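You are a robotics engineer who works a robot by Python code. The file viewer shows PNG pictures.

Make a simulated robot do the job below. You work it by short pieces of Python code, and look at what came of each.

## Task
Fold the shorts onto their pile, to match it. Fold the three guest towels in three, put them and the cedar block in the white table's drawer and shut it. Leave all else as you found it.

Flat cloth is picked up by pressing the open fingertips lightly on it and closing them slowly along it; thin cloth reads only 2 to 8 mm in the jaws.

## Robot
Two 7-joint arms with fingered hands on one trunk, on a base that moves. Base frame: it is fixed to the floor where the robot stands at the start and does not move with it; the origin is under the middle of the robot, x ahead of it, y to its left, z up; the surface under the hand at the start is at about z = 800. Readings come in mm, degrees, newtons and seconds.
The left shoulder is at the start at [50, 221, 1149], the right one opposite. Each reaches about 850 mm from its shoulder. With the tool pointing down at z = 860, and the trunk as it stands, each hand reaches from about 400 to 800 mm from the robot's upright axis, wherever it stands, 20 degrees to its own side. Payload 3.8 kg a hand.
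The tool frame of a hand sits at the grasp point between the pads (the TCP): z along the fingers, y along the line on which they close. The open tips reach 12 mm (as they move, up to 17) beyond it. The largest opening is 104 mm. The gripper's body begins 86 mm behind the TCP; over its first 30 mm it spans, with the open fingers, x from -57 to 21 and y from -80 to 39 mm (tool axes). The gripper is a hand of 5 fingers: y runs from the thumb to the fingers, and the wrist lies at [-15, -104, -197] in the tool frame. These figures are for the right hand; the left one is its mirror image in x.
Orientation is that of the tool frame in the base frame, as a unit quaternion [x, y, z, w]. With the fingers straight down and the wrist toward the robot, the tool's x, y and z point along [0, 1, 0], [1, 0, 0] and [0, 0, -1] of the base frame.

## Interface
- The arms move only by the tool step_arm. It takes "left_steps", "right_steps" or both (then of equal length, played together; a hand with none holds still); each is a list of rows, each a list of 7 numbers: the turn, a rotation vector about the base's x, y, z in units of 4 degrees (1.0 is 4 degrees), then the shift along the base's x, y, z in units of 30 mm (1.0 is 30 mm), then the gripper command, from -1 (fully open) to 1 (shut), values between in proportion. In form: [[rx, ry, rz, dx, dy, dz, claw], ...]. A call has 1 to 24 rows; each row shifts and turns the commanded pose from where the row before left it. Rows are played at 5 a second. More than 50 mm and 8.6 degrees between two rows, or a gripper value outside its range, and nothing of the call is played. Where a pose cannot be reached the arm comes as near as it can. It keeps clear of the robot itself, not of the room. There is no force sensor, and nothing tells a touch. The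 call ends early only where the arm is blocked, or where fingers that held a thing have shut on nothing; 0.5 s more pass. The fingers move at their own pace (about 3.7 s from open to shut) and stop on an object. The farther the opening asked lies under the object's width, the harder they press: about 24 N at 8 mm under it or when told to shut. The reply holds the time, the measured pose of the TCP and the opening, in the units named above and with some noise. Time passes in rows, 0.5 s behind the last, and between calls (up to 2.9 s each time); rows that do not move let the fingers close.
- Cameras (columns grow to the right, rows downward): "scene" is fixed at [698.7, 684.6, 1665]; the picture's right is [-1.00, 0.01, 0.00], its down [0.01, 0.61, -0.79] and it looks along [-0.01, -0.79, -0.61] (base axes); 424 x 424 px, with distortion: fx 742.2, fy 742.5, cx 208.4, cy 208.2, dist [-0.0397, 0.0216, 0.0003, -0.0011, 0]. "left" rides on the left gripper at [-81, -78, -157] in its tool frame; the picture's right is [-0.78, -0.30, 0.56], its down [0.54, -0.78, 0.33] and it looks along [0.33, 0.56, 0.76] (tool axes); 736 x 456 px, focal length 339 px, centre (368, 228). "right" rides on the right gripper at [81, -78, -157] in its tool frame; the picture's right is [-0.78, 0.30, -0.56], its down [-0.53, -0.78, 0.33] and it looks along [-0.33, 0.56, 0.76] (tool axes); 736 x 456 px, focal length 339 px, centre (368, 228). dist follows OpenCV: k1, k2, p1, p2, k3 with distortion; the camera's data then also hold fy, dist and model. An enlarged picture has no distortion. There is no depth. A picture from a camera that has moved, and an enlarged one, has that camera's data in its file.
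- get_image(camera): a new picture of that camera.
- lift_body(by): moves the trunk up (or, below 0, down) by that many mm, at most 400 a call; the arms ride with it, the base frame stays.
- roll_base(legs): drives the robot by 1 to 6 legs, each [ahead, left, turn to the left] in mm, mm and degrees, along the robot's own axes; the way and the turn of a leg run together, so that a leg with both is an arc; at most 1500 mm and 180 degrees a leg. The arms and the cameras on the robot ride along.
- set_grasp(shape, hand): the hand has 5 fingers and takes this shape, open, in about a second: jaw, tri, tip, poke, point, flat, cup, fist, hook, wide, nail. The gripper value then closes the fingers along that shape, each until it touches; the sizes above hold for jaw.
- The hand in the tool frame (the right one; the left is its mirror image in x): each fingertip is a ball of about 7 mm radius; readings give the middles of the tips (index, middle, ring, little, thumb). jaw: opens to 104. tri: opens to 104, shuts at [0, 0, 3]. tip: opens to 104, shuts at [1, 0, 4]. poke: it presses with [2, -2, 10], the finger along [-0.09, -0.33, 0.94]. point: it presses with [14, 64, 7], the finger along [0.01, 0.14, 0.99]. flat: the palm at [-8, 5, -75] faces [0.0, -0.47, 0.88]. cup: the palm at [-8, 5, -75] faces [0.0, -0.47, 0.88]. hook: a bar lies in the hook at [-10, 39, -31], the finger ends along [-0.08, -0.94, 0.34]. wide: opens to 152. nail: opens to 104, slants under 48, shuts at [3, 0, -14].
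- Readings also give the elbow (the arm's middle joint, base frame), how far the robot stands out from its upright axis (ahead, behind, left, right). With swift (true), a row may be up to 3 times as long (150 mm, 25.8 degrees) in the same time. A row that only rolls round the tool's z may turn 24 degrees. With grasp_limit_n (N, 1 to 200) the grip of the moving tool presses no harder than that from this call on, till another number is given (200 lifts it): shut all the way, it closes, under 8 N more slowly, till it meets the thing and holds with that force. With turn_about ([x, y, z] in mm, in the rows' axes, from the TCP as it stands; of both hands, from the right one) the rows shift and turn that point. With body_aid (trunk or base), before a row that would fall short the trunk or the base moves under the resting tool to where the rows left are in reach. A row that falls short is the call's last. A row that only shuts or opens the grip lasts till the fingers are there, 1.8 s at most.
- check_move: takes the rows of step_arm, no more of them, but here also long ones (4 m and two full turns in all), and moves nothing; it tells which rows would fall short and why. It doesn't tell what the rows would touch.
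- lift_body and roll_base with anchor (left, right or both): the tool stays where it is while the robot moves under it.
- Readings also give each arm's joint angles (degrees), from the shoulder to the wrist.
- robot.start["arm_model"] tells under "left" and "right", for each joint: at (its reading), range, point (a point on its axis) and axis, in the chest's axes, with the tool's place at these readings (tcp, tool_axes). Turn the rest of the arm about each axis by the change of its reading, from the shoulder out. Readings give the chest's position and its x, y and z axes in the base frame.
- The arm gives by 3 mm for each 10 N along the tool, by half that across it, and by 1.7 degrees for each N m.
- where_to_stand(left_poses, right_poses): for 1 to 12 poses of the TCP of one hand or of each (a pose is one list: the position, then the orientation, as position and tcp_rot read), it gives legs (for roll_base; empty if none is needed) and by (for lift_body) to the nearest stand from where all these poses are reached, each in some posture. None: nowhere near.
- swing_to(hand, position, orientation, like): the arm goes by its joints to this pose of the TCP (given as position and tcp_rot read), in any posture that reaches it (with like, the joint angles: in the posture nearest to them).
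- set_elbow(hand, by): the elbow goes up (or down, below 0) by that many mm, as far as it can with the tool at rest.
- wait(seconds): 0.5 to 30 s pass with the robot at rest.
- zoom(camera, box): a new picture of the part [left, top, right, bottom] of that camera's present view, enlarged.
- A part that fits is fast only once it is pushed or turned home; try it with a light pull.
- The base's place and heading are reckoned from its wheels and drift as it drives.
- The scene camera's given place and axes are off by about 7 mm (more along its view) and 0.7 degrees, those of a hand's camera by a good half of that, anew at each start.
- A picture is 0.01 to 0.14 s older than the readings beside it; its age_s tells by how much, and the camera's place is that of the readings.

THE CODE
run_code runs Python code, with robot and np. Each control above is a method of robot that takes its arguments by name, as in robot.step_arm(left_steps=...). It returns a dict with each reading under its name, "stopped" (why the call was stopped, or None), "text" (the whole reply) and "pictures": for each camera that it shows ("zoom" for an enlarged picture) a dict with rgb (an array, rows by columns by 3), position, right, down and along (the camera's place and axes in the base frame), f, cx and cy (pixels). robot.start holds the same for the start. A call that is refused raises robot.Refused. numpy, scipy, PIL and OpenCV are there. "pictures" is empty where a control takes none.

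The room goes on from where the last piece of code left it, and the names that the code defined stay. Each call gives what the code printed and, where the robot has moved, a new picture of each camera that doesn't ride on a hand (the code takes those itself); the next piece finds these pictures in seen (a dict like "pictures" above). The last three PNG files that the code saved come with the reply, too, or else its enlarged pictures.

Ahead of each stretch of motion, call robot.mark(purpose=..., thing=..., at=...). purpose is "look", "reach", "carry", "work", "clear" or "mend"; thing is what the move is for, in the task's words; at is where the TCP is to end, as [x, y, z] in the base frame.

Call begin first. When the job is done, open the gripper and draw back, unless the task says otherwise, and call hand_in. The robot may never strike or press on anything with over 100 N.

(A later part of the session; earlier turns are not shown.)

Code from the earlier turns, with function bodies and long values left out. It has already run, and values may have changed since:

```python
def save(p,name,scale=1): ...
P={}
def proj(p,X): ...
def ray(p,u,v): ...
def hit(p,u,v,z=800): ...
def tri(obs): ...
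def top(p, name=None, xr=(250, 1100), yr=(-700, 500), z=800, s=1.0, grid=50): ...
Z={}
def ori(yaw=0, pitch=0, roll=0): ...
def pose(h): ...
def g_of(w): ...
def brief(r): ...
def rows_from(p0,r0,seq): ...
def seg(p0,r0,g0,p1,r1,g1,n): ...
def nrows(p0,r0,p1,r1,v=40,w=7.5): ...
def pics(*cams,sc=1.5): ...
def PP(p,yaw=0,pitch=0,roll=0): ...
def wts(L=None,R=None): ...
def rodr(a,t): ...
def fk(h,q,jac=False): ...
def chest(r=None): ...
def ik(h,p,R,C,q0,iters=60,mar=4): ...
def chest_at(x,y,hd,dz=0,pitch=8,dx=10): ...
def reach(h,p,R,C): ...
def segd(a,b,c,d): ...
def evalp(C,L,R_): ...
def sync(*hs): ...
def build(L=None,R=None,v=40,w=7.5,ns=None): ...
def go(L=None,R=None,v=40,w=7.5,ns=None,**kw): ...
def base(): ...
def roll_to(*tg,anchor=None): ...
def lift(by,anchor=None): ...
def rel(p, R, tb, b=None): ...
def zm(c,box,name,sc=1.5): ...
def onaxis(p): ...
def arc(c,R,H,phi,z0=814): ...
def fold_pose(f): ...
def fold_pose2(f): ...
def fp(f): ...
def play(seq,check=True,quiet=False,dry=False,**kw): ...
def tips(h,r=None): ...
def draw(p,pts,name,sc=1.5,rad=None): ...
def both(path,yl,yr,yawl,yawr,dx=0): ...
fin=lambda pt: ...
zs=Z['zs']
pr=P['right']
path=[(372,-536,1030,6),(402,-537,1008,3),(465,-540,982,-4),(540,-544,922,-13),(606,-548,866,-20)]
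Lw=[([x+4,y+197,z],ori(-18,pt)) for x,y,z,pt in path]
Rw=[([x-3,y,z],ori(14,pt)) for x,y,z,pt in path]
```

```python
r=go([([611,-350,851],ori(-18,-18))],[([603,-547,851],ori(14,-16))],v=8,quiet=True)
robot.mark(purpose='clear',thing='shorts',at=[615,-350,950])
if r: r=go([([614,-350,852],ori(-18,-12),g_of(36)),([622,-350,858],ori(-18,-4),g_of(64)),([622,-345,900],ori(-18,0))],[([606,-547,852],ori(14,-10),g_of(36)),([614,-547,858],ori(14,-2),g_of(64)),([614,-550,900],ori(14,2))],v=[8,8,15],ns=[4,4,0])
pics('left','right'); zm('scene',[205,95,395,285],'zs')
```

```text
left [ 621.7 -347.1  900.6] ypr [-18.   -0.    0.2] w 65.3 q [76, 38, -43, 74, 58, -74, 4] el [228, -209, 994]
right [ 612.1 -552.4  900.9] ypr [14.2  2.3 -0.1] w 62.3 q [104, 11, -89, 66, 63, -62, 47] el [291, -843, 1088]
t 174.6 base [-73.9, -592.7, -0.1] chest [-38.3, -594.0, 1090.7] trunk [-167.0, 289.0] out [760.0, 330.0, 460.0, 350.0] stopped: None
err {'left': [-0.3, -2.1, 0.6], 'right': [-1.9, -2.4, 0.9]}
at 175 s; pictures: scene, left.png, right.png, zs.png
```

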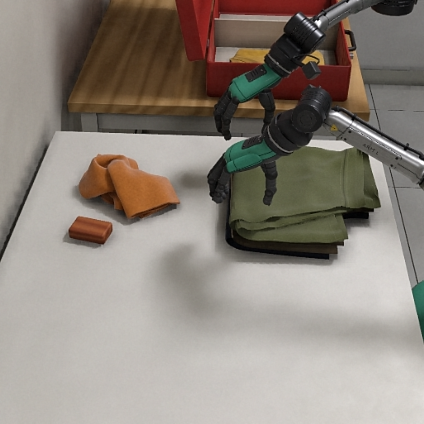

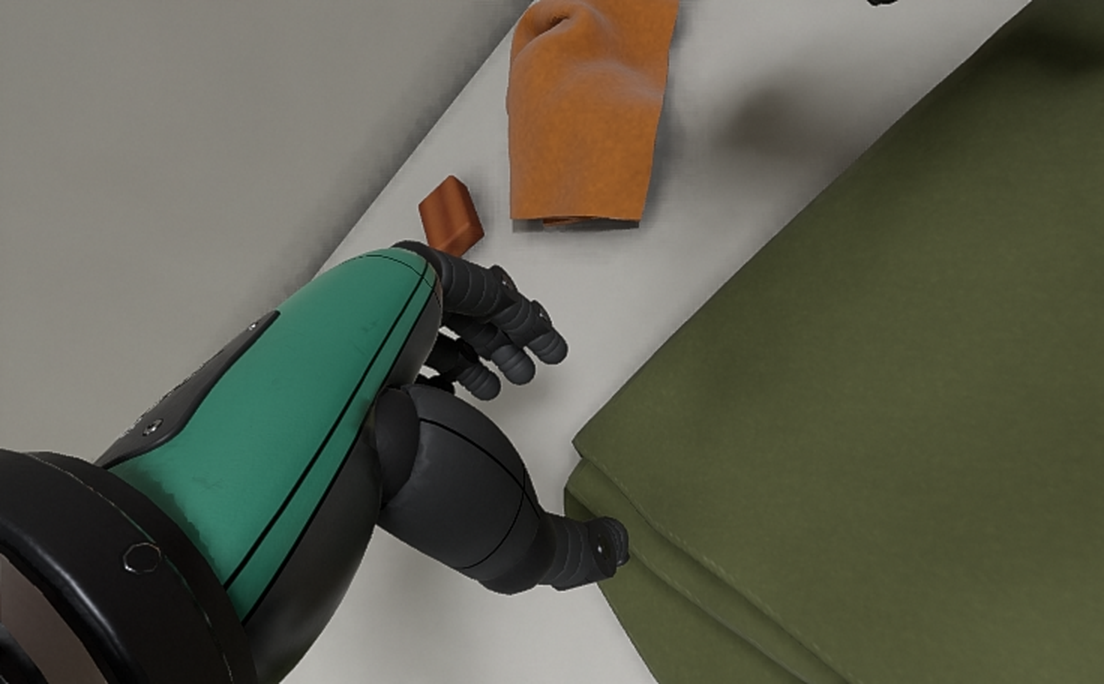

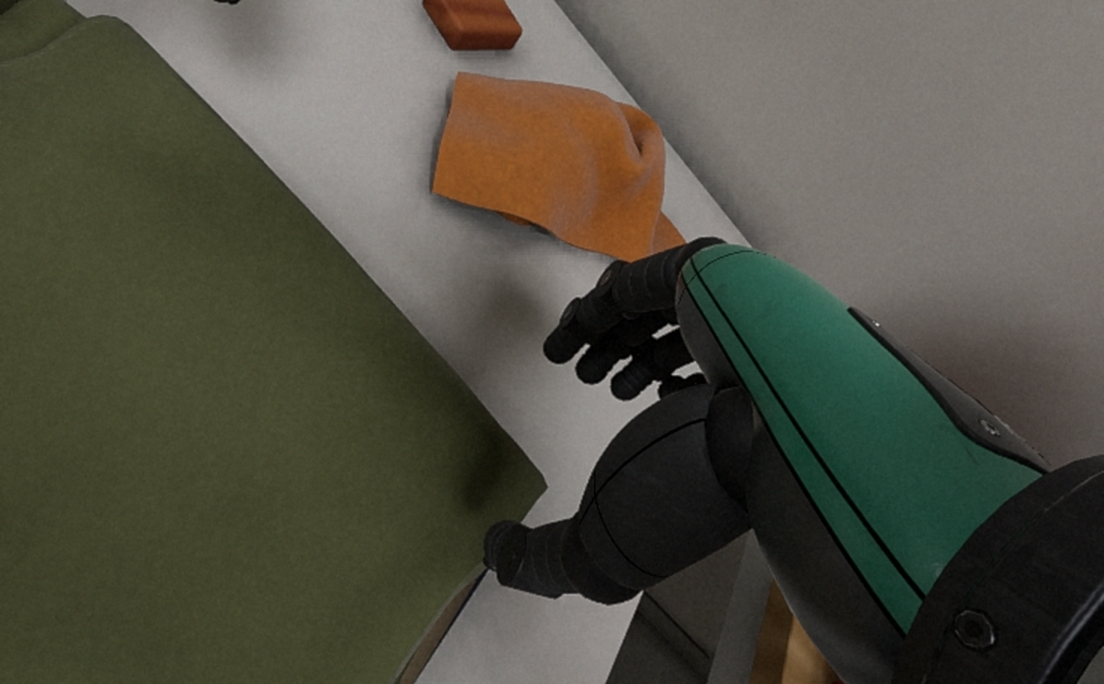

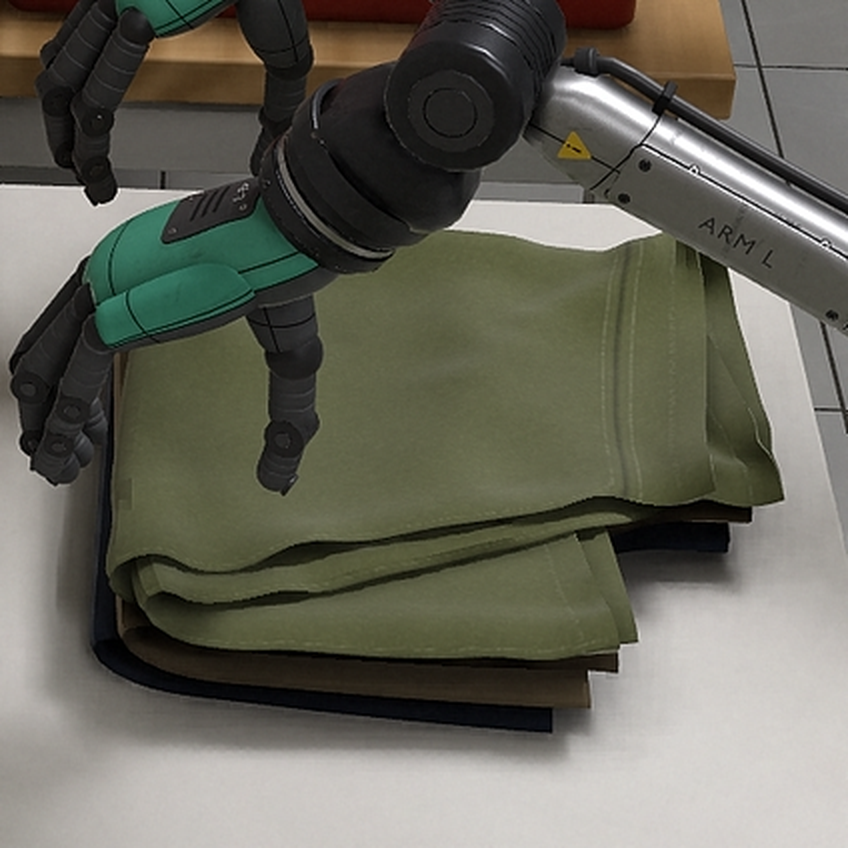

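```python
zm('left',[310,0,490,170],'zl'); zm('right',[270,30,470,190],'zr'); zm('scene',[72,138,192,238],'zs')
```

```text
at 175 s; pictures: zl.png, zr.png, zs.png
```

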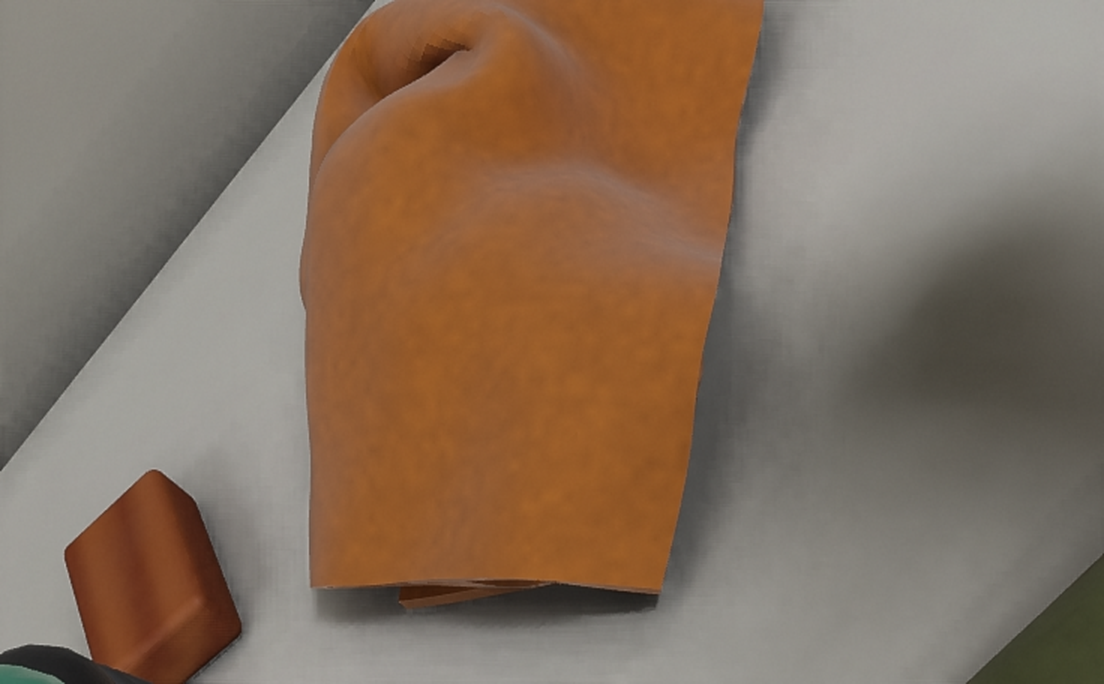

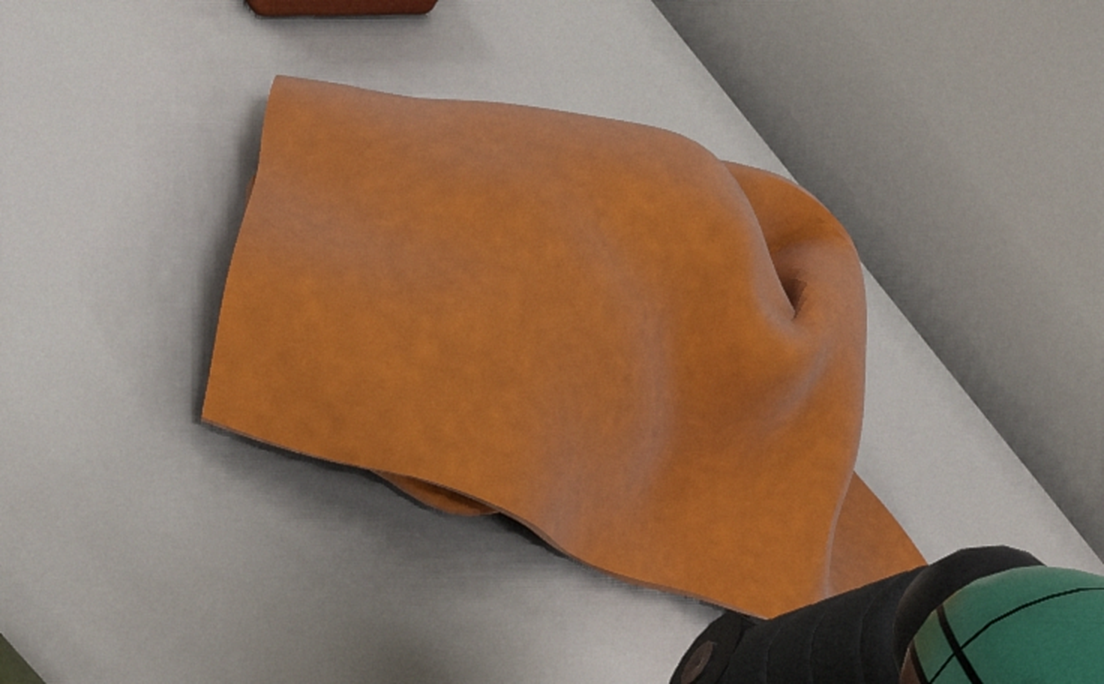

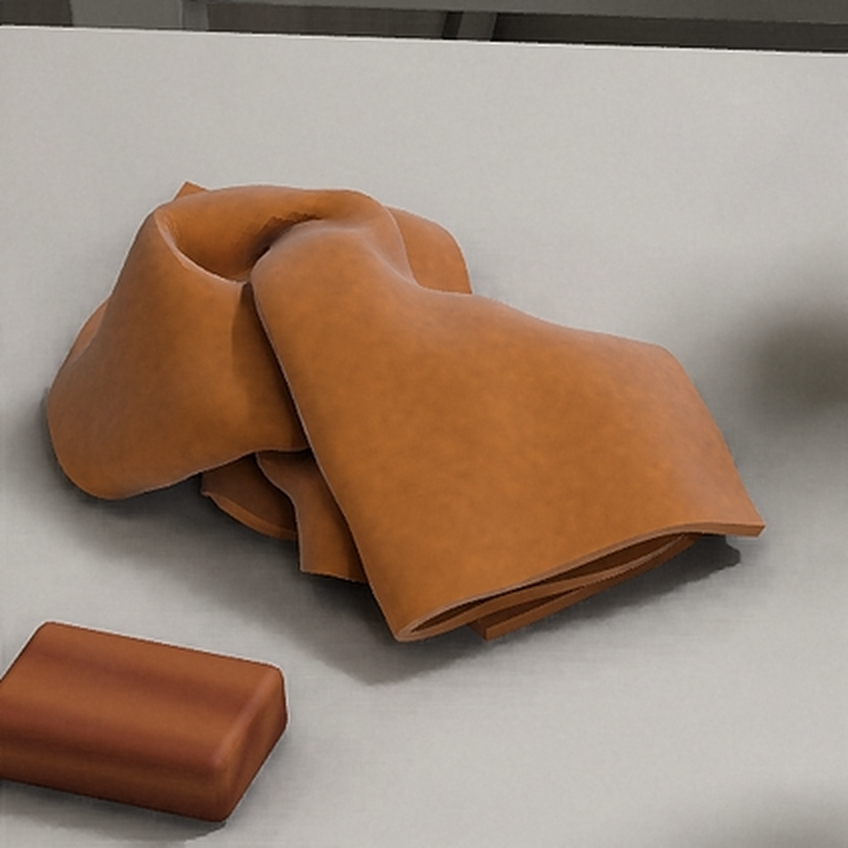

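```python
zl,zr,zs=Z['zl'],Z['zr'],Z['zs']
def T3(l=None,r=None,s=None):
    obs=[]
    if l: obs.append((Z['zl'],l[0]/1.5,l[1]/1.5))
    if r: obs.append((Z['zr'],r[0]/1.5,r[1]/1.5))
    if s: obs.append((Z['zs'],s[0]/2,s[1]/2))
    X,e=tri(obs); return X.round(0),np.round(e,1)
print('A',T3((663,591),(202,417),(765,527)),T3((663,591),None,(765,527)),T3(None,(202,417),(765,527)))
print('loop1',T3((311,586),(274,76),(400,637)))
print('B',T3((399,602),None,(484,632)))
print('loop2',hit(zs,692/2,540/2,812).round(0),'others',hit(zs,302/2,572/2,806).round(0),hit(zs,187/2,182/2,806).round(0))
print(wts([PP([815,-425,814],-61)],[PP([750,-465,818],-16,30)]), wts(None,[PP([750,-465,818],-16,30)]))
```

```text
A (array([ 737., -441.,  815.]), array([6. , 5.6, 3.3])) (array([ 739., -447.,  810.]), array([1.4, 1.4])) (array([ 738., -436.,  817.]), array([2.5, 2.5]))
loop1 (array([ 830., -386.,  821.]), array([7.4, 7.6, 3.5]))
B (array([ 813., -406.,  806.]), array([1.6, 1.6]))
loop2 [ 760. -440.  812.] others [ 865. -435.  806.] [ 916. -627.  806.]
([[225.0, 300.0, 0.0], [0.0, 0.0, -30.0]], 0.0) ([[150.0, 150.0, 0.0]], 0.0)
at 175 s; pictures: scene
```

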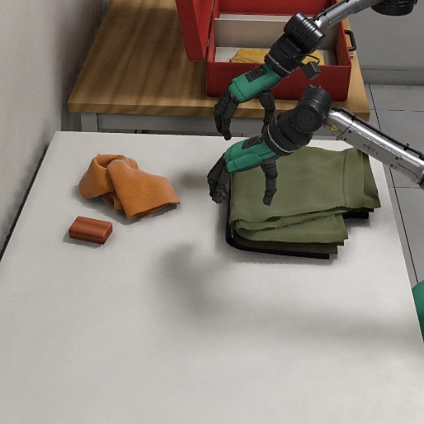

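```python
tb=(135,-325,-18)
Lp=rel([740,-190,950],ori(-50),tb); Rp=rel([735,-440,930],ori(-19,14),tb); print(Lp[0],Rp[0])
robot.mark(purpose='reach',thing='orange guest towel',at=[742,-441,820])
r=go([Lp+(g_of(40),)],[Rp+(g_of(40),)],quiet=True)
if r:
    roll_to((60,-380,-10),tb)
    r=go(R=[([738,-440,870],ori(-19,14))],v=25)
    pics('left','right'); zm('right',[240,190,480,420],'zr')
```

```text
[ 460.32147094 -278.28400171  950.        ] [ 532.40265337 -517.71938577  930.        ]
left [ 734.8 -195.3  950.2] ypr [-50.2  -0.3  -0. ] w 39.7 q [57, 71, -26, 107, 86, -76, -5] el [443, 89, 1026]
right [ 727.5 -443.8  930. ] ypr [-19.   14.3  -0.1] w 41.5 q [108, 12, -94, 92, 44, -81, 86] el [395, -681, 1109]
t 179.2 base [130.0, -325.7, -18.6] chest [163.7, -337.7, 1091.4] trunk [-168.0, 288.0] out [660.0, 360.0, 570.0, 310.0] stopped: None
left [ 733.8 -195.2  951.1] ypr [-50.2  -0.3  -0. ] w 39.7 q [57, 71, -26, 107, 86, -76, -5] el [443, 89, 1026]
right [ 737.1 -440.4  870.8] ypr [-19.   14.3   0. ] w 41.5 q [103, 10, -98, 88, 38, -76, 89] el [401, -671, 1081]
t 180.7 base [129.9, -325.6, -18.6] chest [162.3, -337.7, 1092.0] trunk [-168.0, 288.0] out [670.0, 360.0, 570.0, 310.0] stopped: None
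err {'right': [-0.9, -0.4, 0.8]}
at 181 s; pictures: scene, left.png, right.png, zr.png
```

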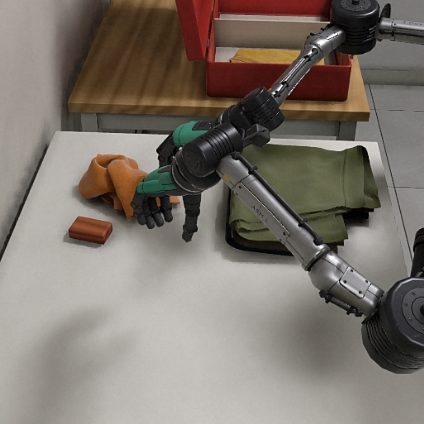

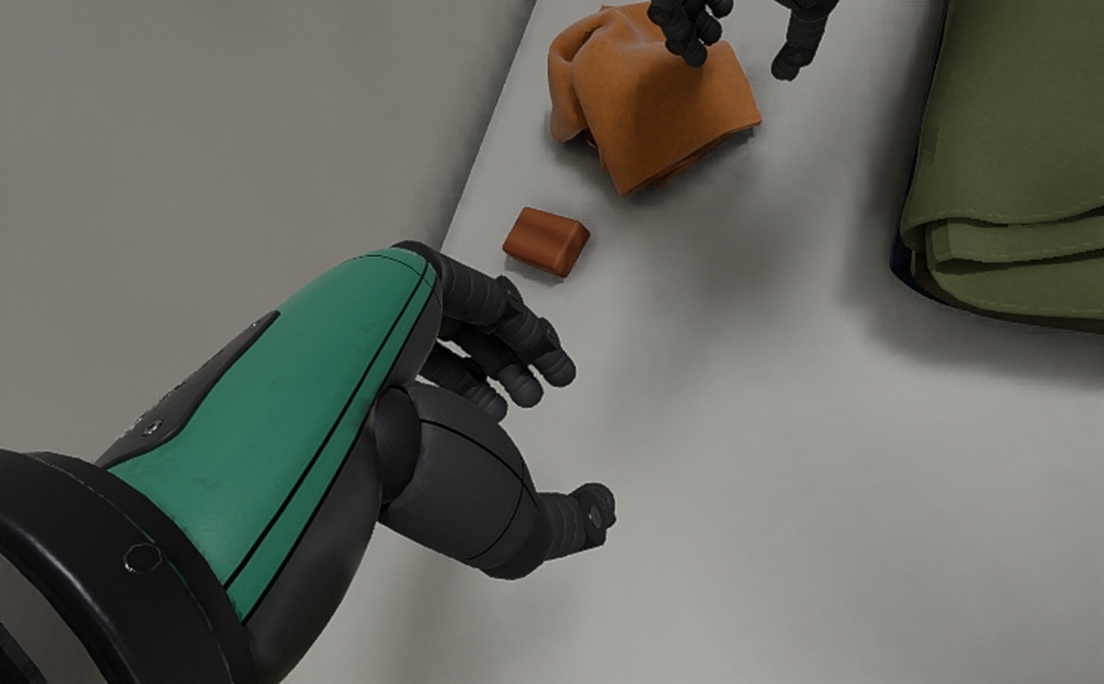

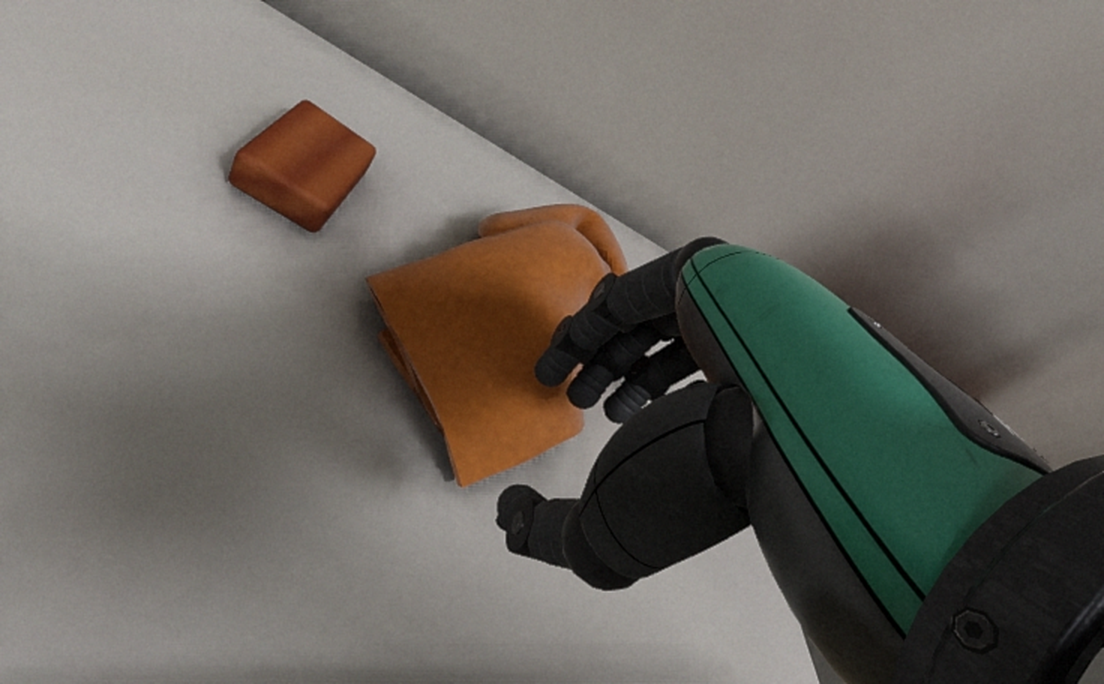

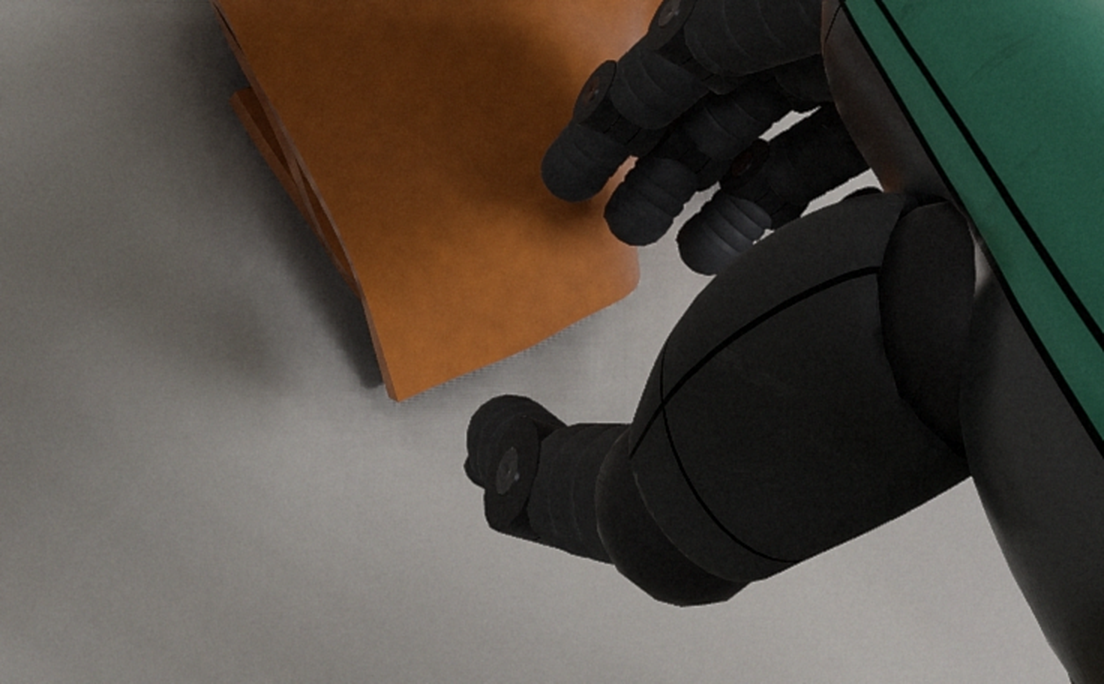

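```python
zr=Z['zr']
print(tri([(zr,397/1.5,400/1.5),(zs,765/2,527/2)]), tri([(zr,397/1.5,400/1.5),(P['left'],761/1.5,122/1.5)]))
for a in [(397,400),(630,293),(350,275),(215,5)]: print(hit(zr,a[0]/1.5,a[1]/1.5,815).round(0))
top(P['right'],'t1.png',xr=(680,960),yr=(-620,-320),s=2.5,z=815,grid=20)
```

```text
(array([ 737.75492833, -436.01228729,  817.40573676]), [np.float64(2.5999366939758977), np.float64(2.5999366939755735)]) (array([ 729.63351672, -427.4343785 ,  828.48089644]), [np.float64(0.759678210868165), np.float64(0.7596782108683822)])
[ 736. -436.  815.]
[ 778. -511.  815.]
[ 764. -424.  815.]
[ 829. -386.  815.]
at 181 s; pictures: t1.png
```

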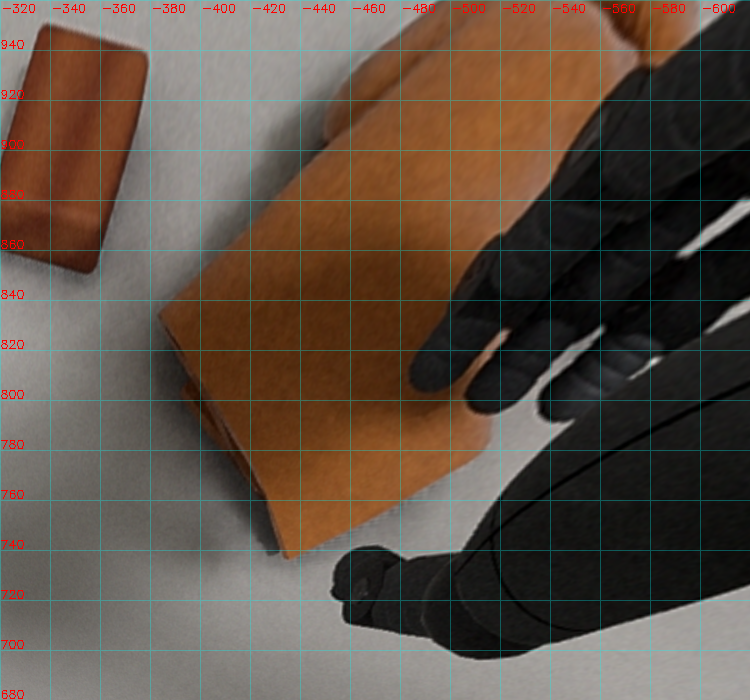

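```python
sync('right')
r=go(R=[([743,-438,835],),([743,-438,818.5],),([742,-438,812],ori(-19,12),1.0),(None,)],v=[18,8,8,8],ns=[0,0,8,1],quiet=True)
print(r['right_width'],r['right_position'],r['right_fingertips'])
robot.mark(purpose='work',thing='orange guest towel',at=[700,-440,930])
r=go(R=[([740,-438,840],),([715,-445,900],)],v=[12,20])
pics('left','right'); zm('scene',[60,100,240,260],'zs')
```

```text
8.7 [743.8, -438.2, 820.3] [[5.3, 14.1, 3.9], [-11.1, 11.0, 3.3], [-26.9, 7.8, -0.4], [-42.4, 10.3, -12.3], [1.7, 0.9, -2.5]]
left [ 733.9 -195.3  951.3] ypr [-50.2  -0.3  -0. ] w 39.7 q [57, 71, -26, 107, 86, -76, -5] el [443, 89, 1027]
right [ 715.8 -445.7  899.9] ypr [-19.   11.8  -0.1] w 4.3 q [105, 13, -95, 93, 44, -80, 87] el [394, -686, 1095]
t 186.2 base [129.9, -325.6, -18.6] chest [162.3, -337.8, 1092.3] trunk [-168.0, 288.0] out [640.0, 360.0, 570.0, 320.0] stopped: None
err {'right': [0.8, -0.7, -0.1]}
at 189 s; pictures: scene, left.png, right.png, zs.png
```

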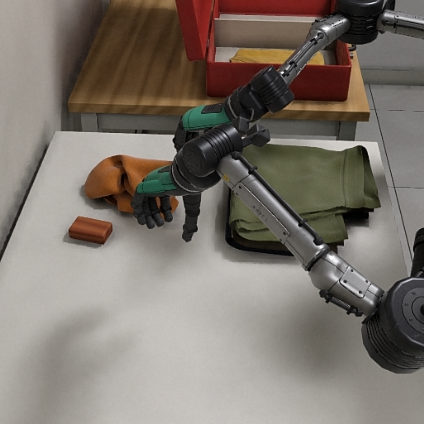

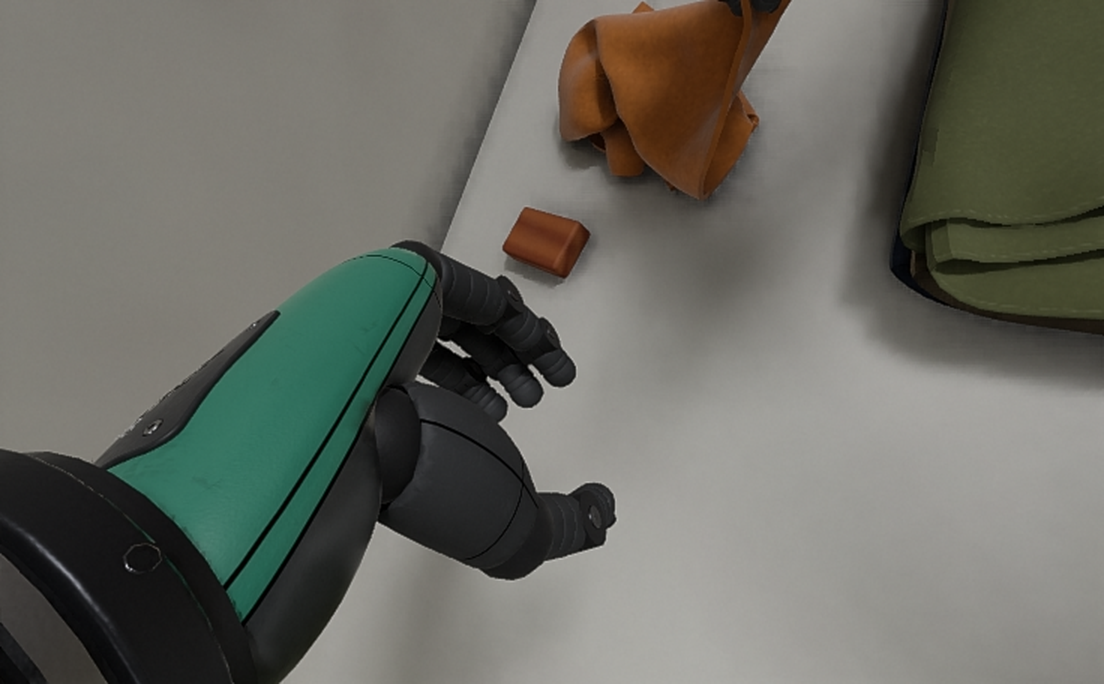

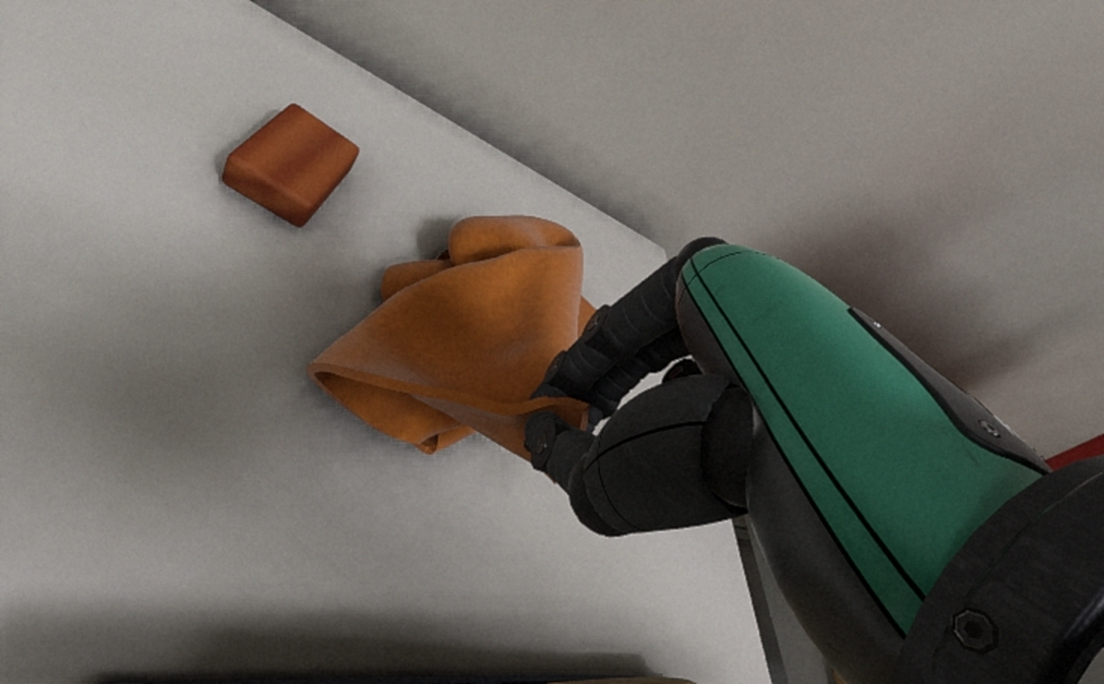

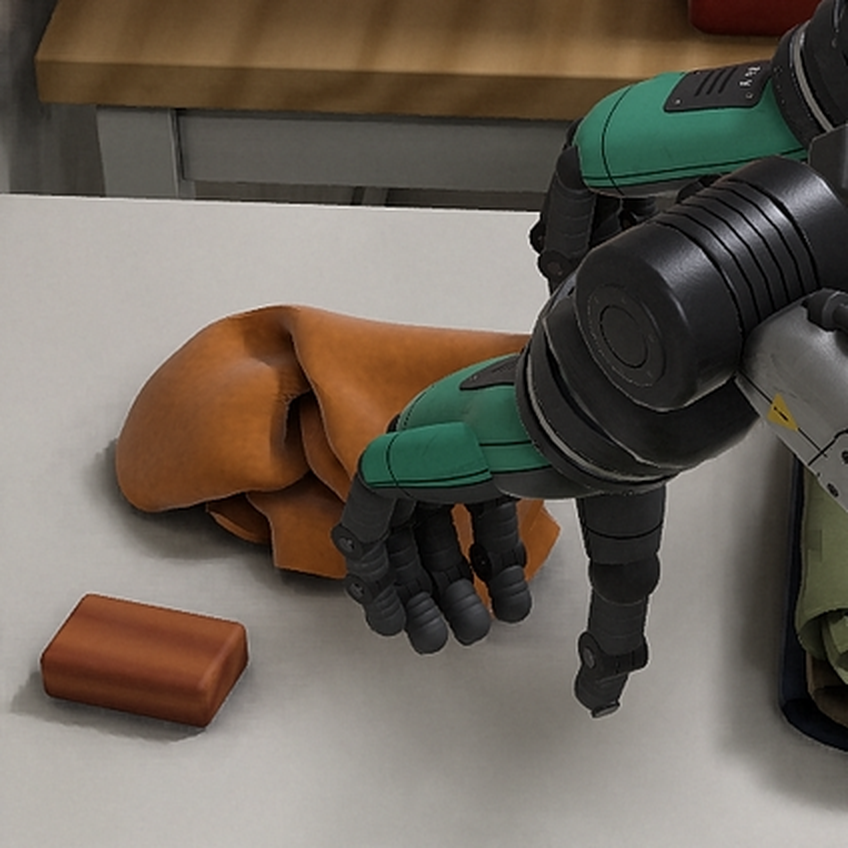

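```python
r=go(R=[([680,-440,980],),([650,-430,1030],ori(-19,12))],v=28)
pics('left','right'); zm('left',[330,0,600,200],'zl')
```

```text
left [ 733.6 -195.2  951.1] ypr [-50.2  -0.3  -0. ] w 39.7 q [57, 71, -26, 107, 86, -76, -5] el [443, 89, 1026]
right [ 649.6 -431.  1029.8] ypr [-19.   11.8  -0.2] w 4.3 q [117, 16, -84, 104, 57, -94, 85] el [378, -696, 1158]
t 194.1 base [129.9, -325.6, -18.6] chest [162.3, -337.7, 1091.6] trunk [-168.0, 288.0] out [600.0, 360.0, 570.0, 330.0] stopped: None
err {'right': [-0.4, -1.0, -0.2]}
at 195 s; pictures: scene, left.png, right.png, zl.png
```

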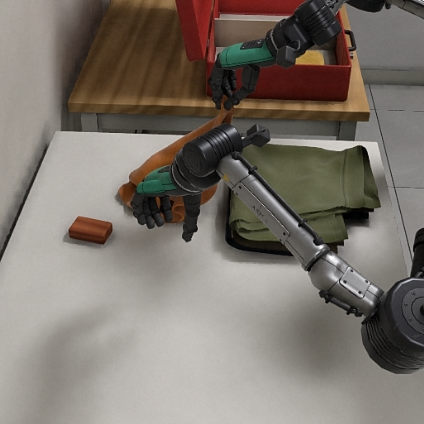

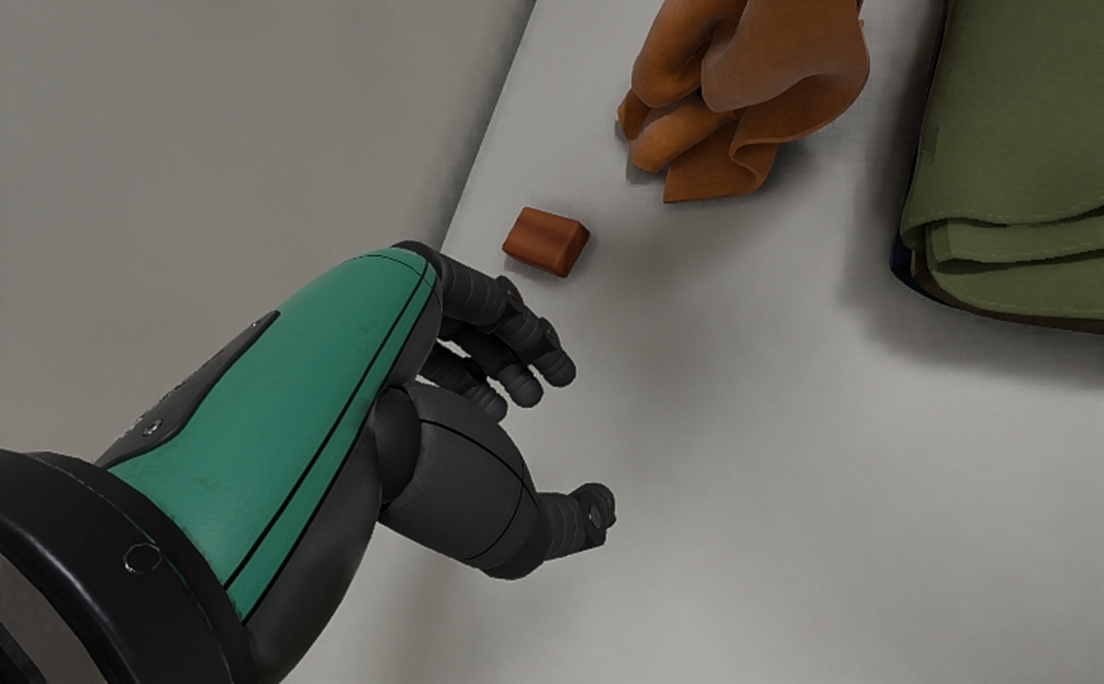

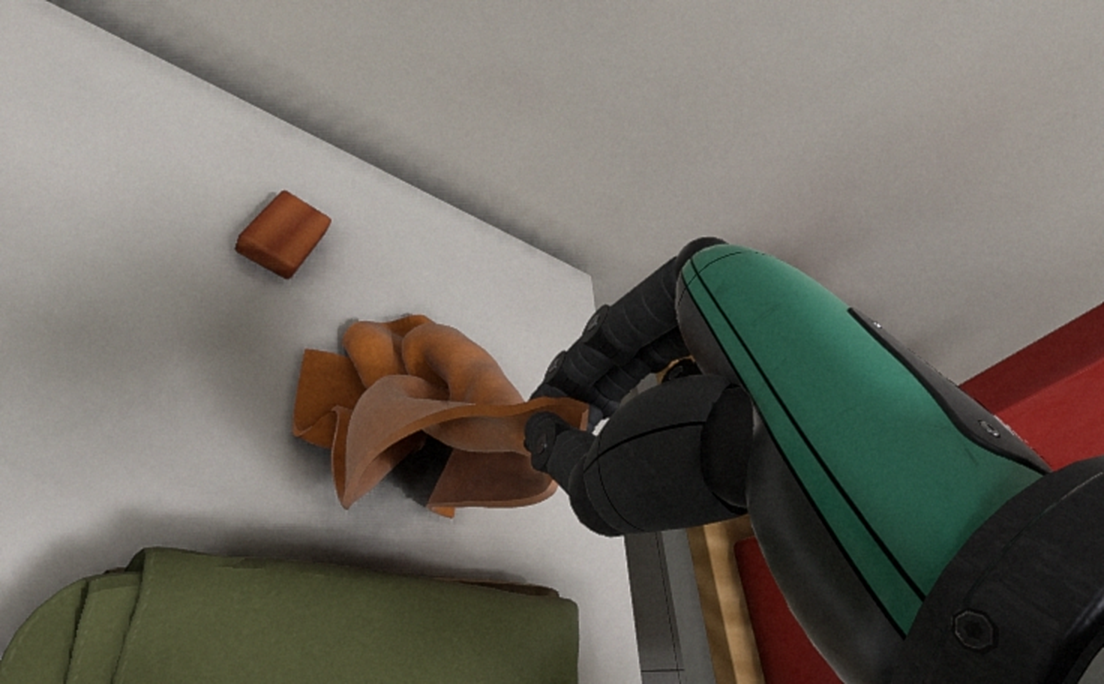

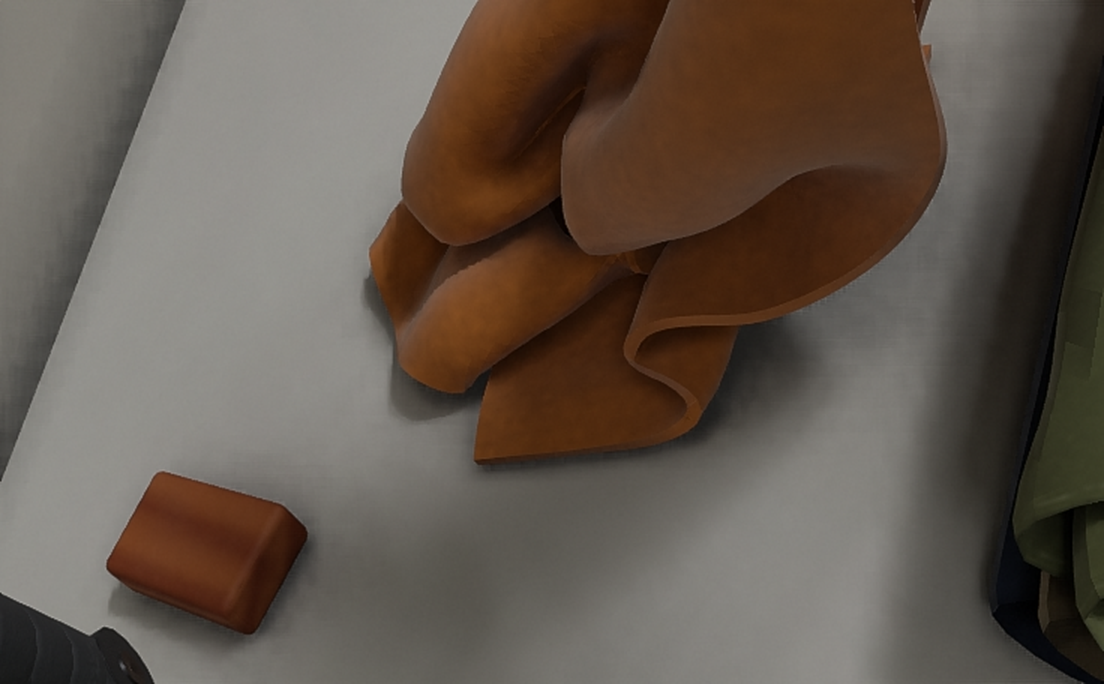

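```python
zl=Z['zl']
for n,a,z in [('B',(476,461),806),('AB',(600,452),806),('AB loop',(695,420),812),('other',(490,375),806),('roll',(462,390),818),('roll2',(600,280),820),('block',(250,632),803),('block',(306,545),803)]: print(n,hit(zl,a[0]/1.5,a[1]/1.5,z).round(0))
print('R',hit(P['right'],305/1.5,349/1.5,806).round(0))
top(P['left'],'t1.png',xr=(680,960),yr=(-560,-300),s=2.5,z=806,grid=20)
```

```text
B [ 797. -389.  806.]
AB [ 756. -388.  806.]
AB loop [ 727. -392.  812.]
other [ 800. -421.  806.]
roll [ 802. -408.  818.]
roll2 [ 762. -440.  820.]
block [ 871. -328.  803.]
block [ 858. -362.  803.]
R [ 800. -384.  806.]
at 195 s; pictures: t1.png
```

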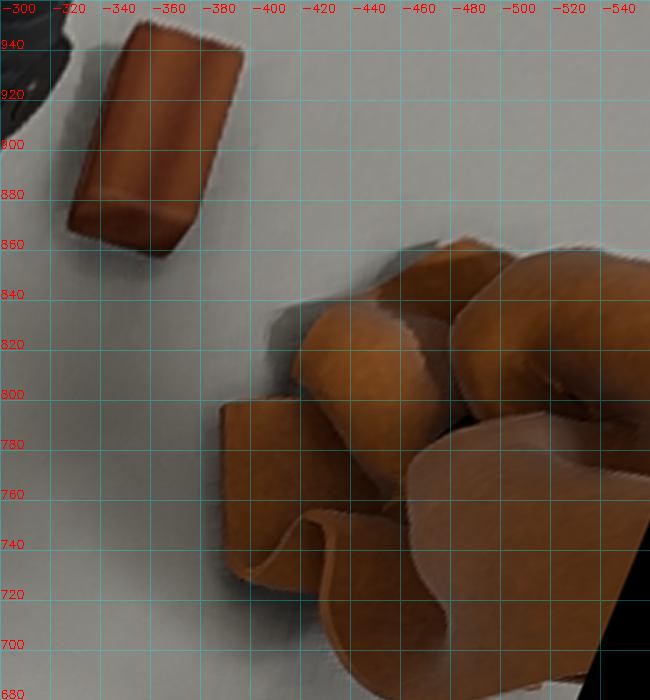

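```python
robot.mark(purpose='reach',thing='orange guest towel',at=[778,-397,814])
r=go([([765,-330,915],ori(-75),g_of(34)),([778,-392,862],ori(-88))],[([655,-450,1055],),([660,-470,1075],)],v=32)
if r:
    pics('right'); zm('left',[270,170,530,400],'zl'); pl=robot.get_image(camera='left')['pictures']['left']
    top(pl,'t1.png',xr=(680,900),yr=(-520,-320),s=3,z=806,grid=20)
```

```text
left [ 776.9 -392.4  862.9] ypr [-87.9  -0.3  -0.1] w 35.6 q [73, 30, -43, 71, 80, -82, -43] el [538, -92, 975]
right [ 660.6 -471.3 1075.7] ypr [-19.   11.7  -0.3] w 4.3 q [119, 20, -80, 101, 60, -94, 77] el [363, -716, 1169]
t 197.2 base [129.9, -325.7, -18.6] chest [162.8, -338.2, 1091.6] trunk [-168.0, 288.0] out [700.0, 360.0, 430.0, 360.0] stopped: None
err {'left': [-1.1, -0.4, 0.9], 'right': [0.6, -1.3, 0.7]}
at 198 s; pictures: scene, right.png, zl.png, t1.png
```

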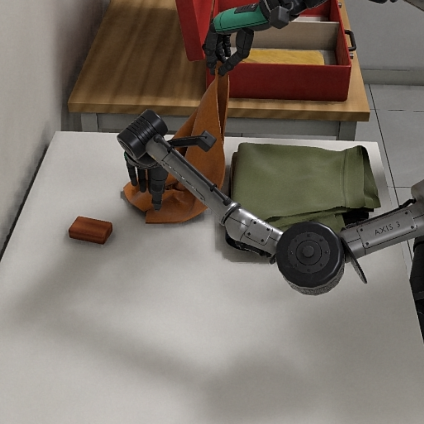

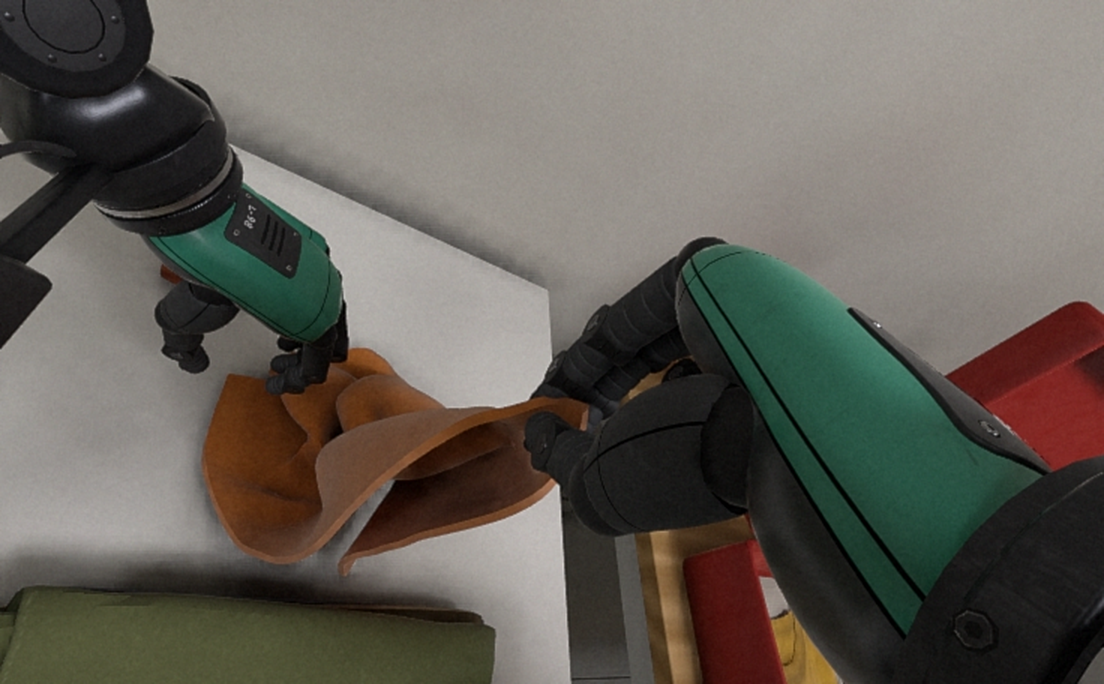

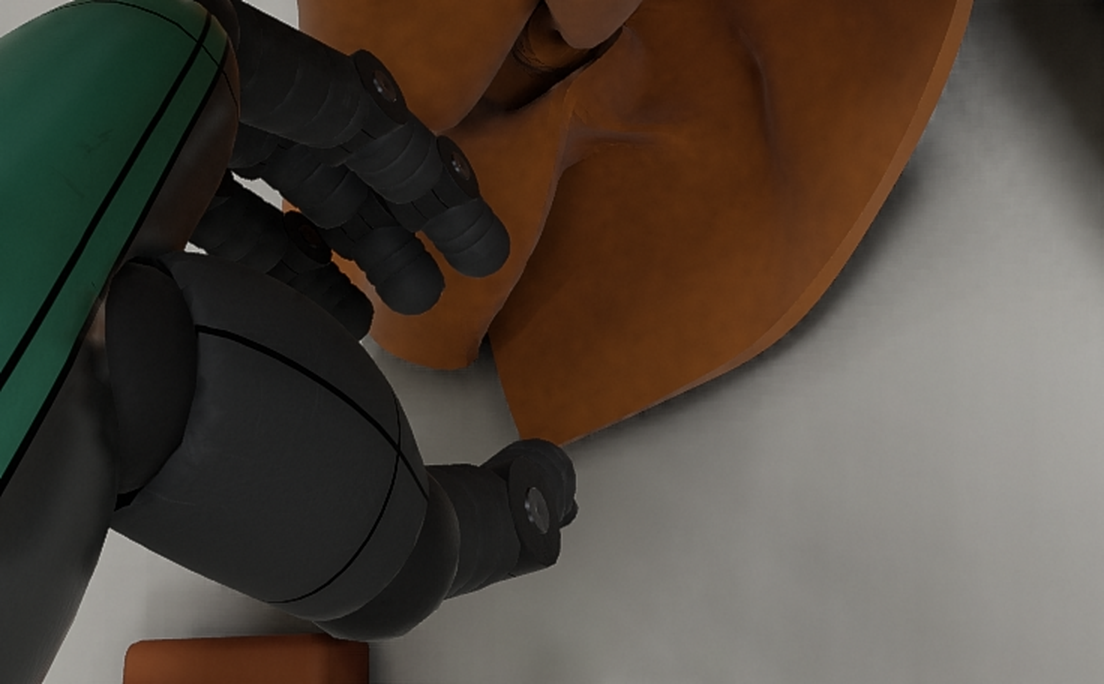

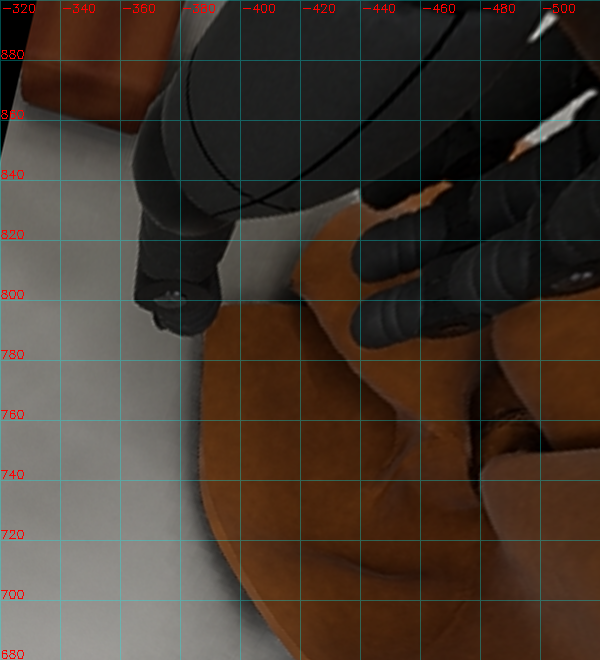

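```python
r=go([([779,-397,830],ori(-88,3)),([779,-397,813.5],),([779,-397,811],ori(-88,2),1.0),(None,)],v=[18,8,8,8],ns=[0,0,8,1],quiet=True)
print(r['left_width'],r['left_position'],r['left_fingertips'])
robot.mark(purpose='work',thing='orange guest towel',at=[770,-380,880])
r=go([([778,-395,835],),([770,-380,890],)],v=[12,20])
pics('right'); zm('left',[270,170,530,400],'zl')
```

```text
0.0 [777.1, -397.6, 815.4] [[-6.0, 5.3, 5.4], [11.8, 4.0, 3.9], [28.3, -1.1, -0.1], [42.6, 1.5, -11.6], [-0.3, -4.1, 3.9]]
left [ 768.4 -379.4  890.5] ypr [-87.8   1.9  -0. ] w 0.0 q [73, 34, -41, 76, 83, -83, -41] el [535, -73, 979]
right [ 660.7 -471.3 1075. ] ypr [-19.   11.7  -0.3] w 4.3 q [119, 20, -80, 101, 60, -94, 77] el [363, -716, 1169]
t 203.7 base [129.9, -325.6, -18.6] chest [162.8, -338.0, 1091.3] trunk [-168.0, 288.0] out [690.0, 360.0, 450.0, 360.0] stopped: None
err {'left': [-1.6, 0.6, 0.5]}
at 204 s; pictures: scene, right.png, zl.png
```

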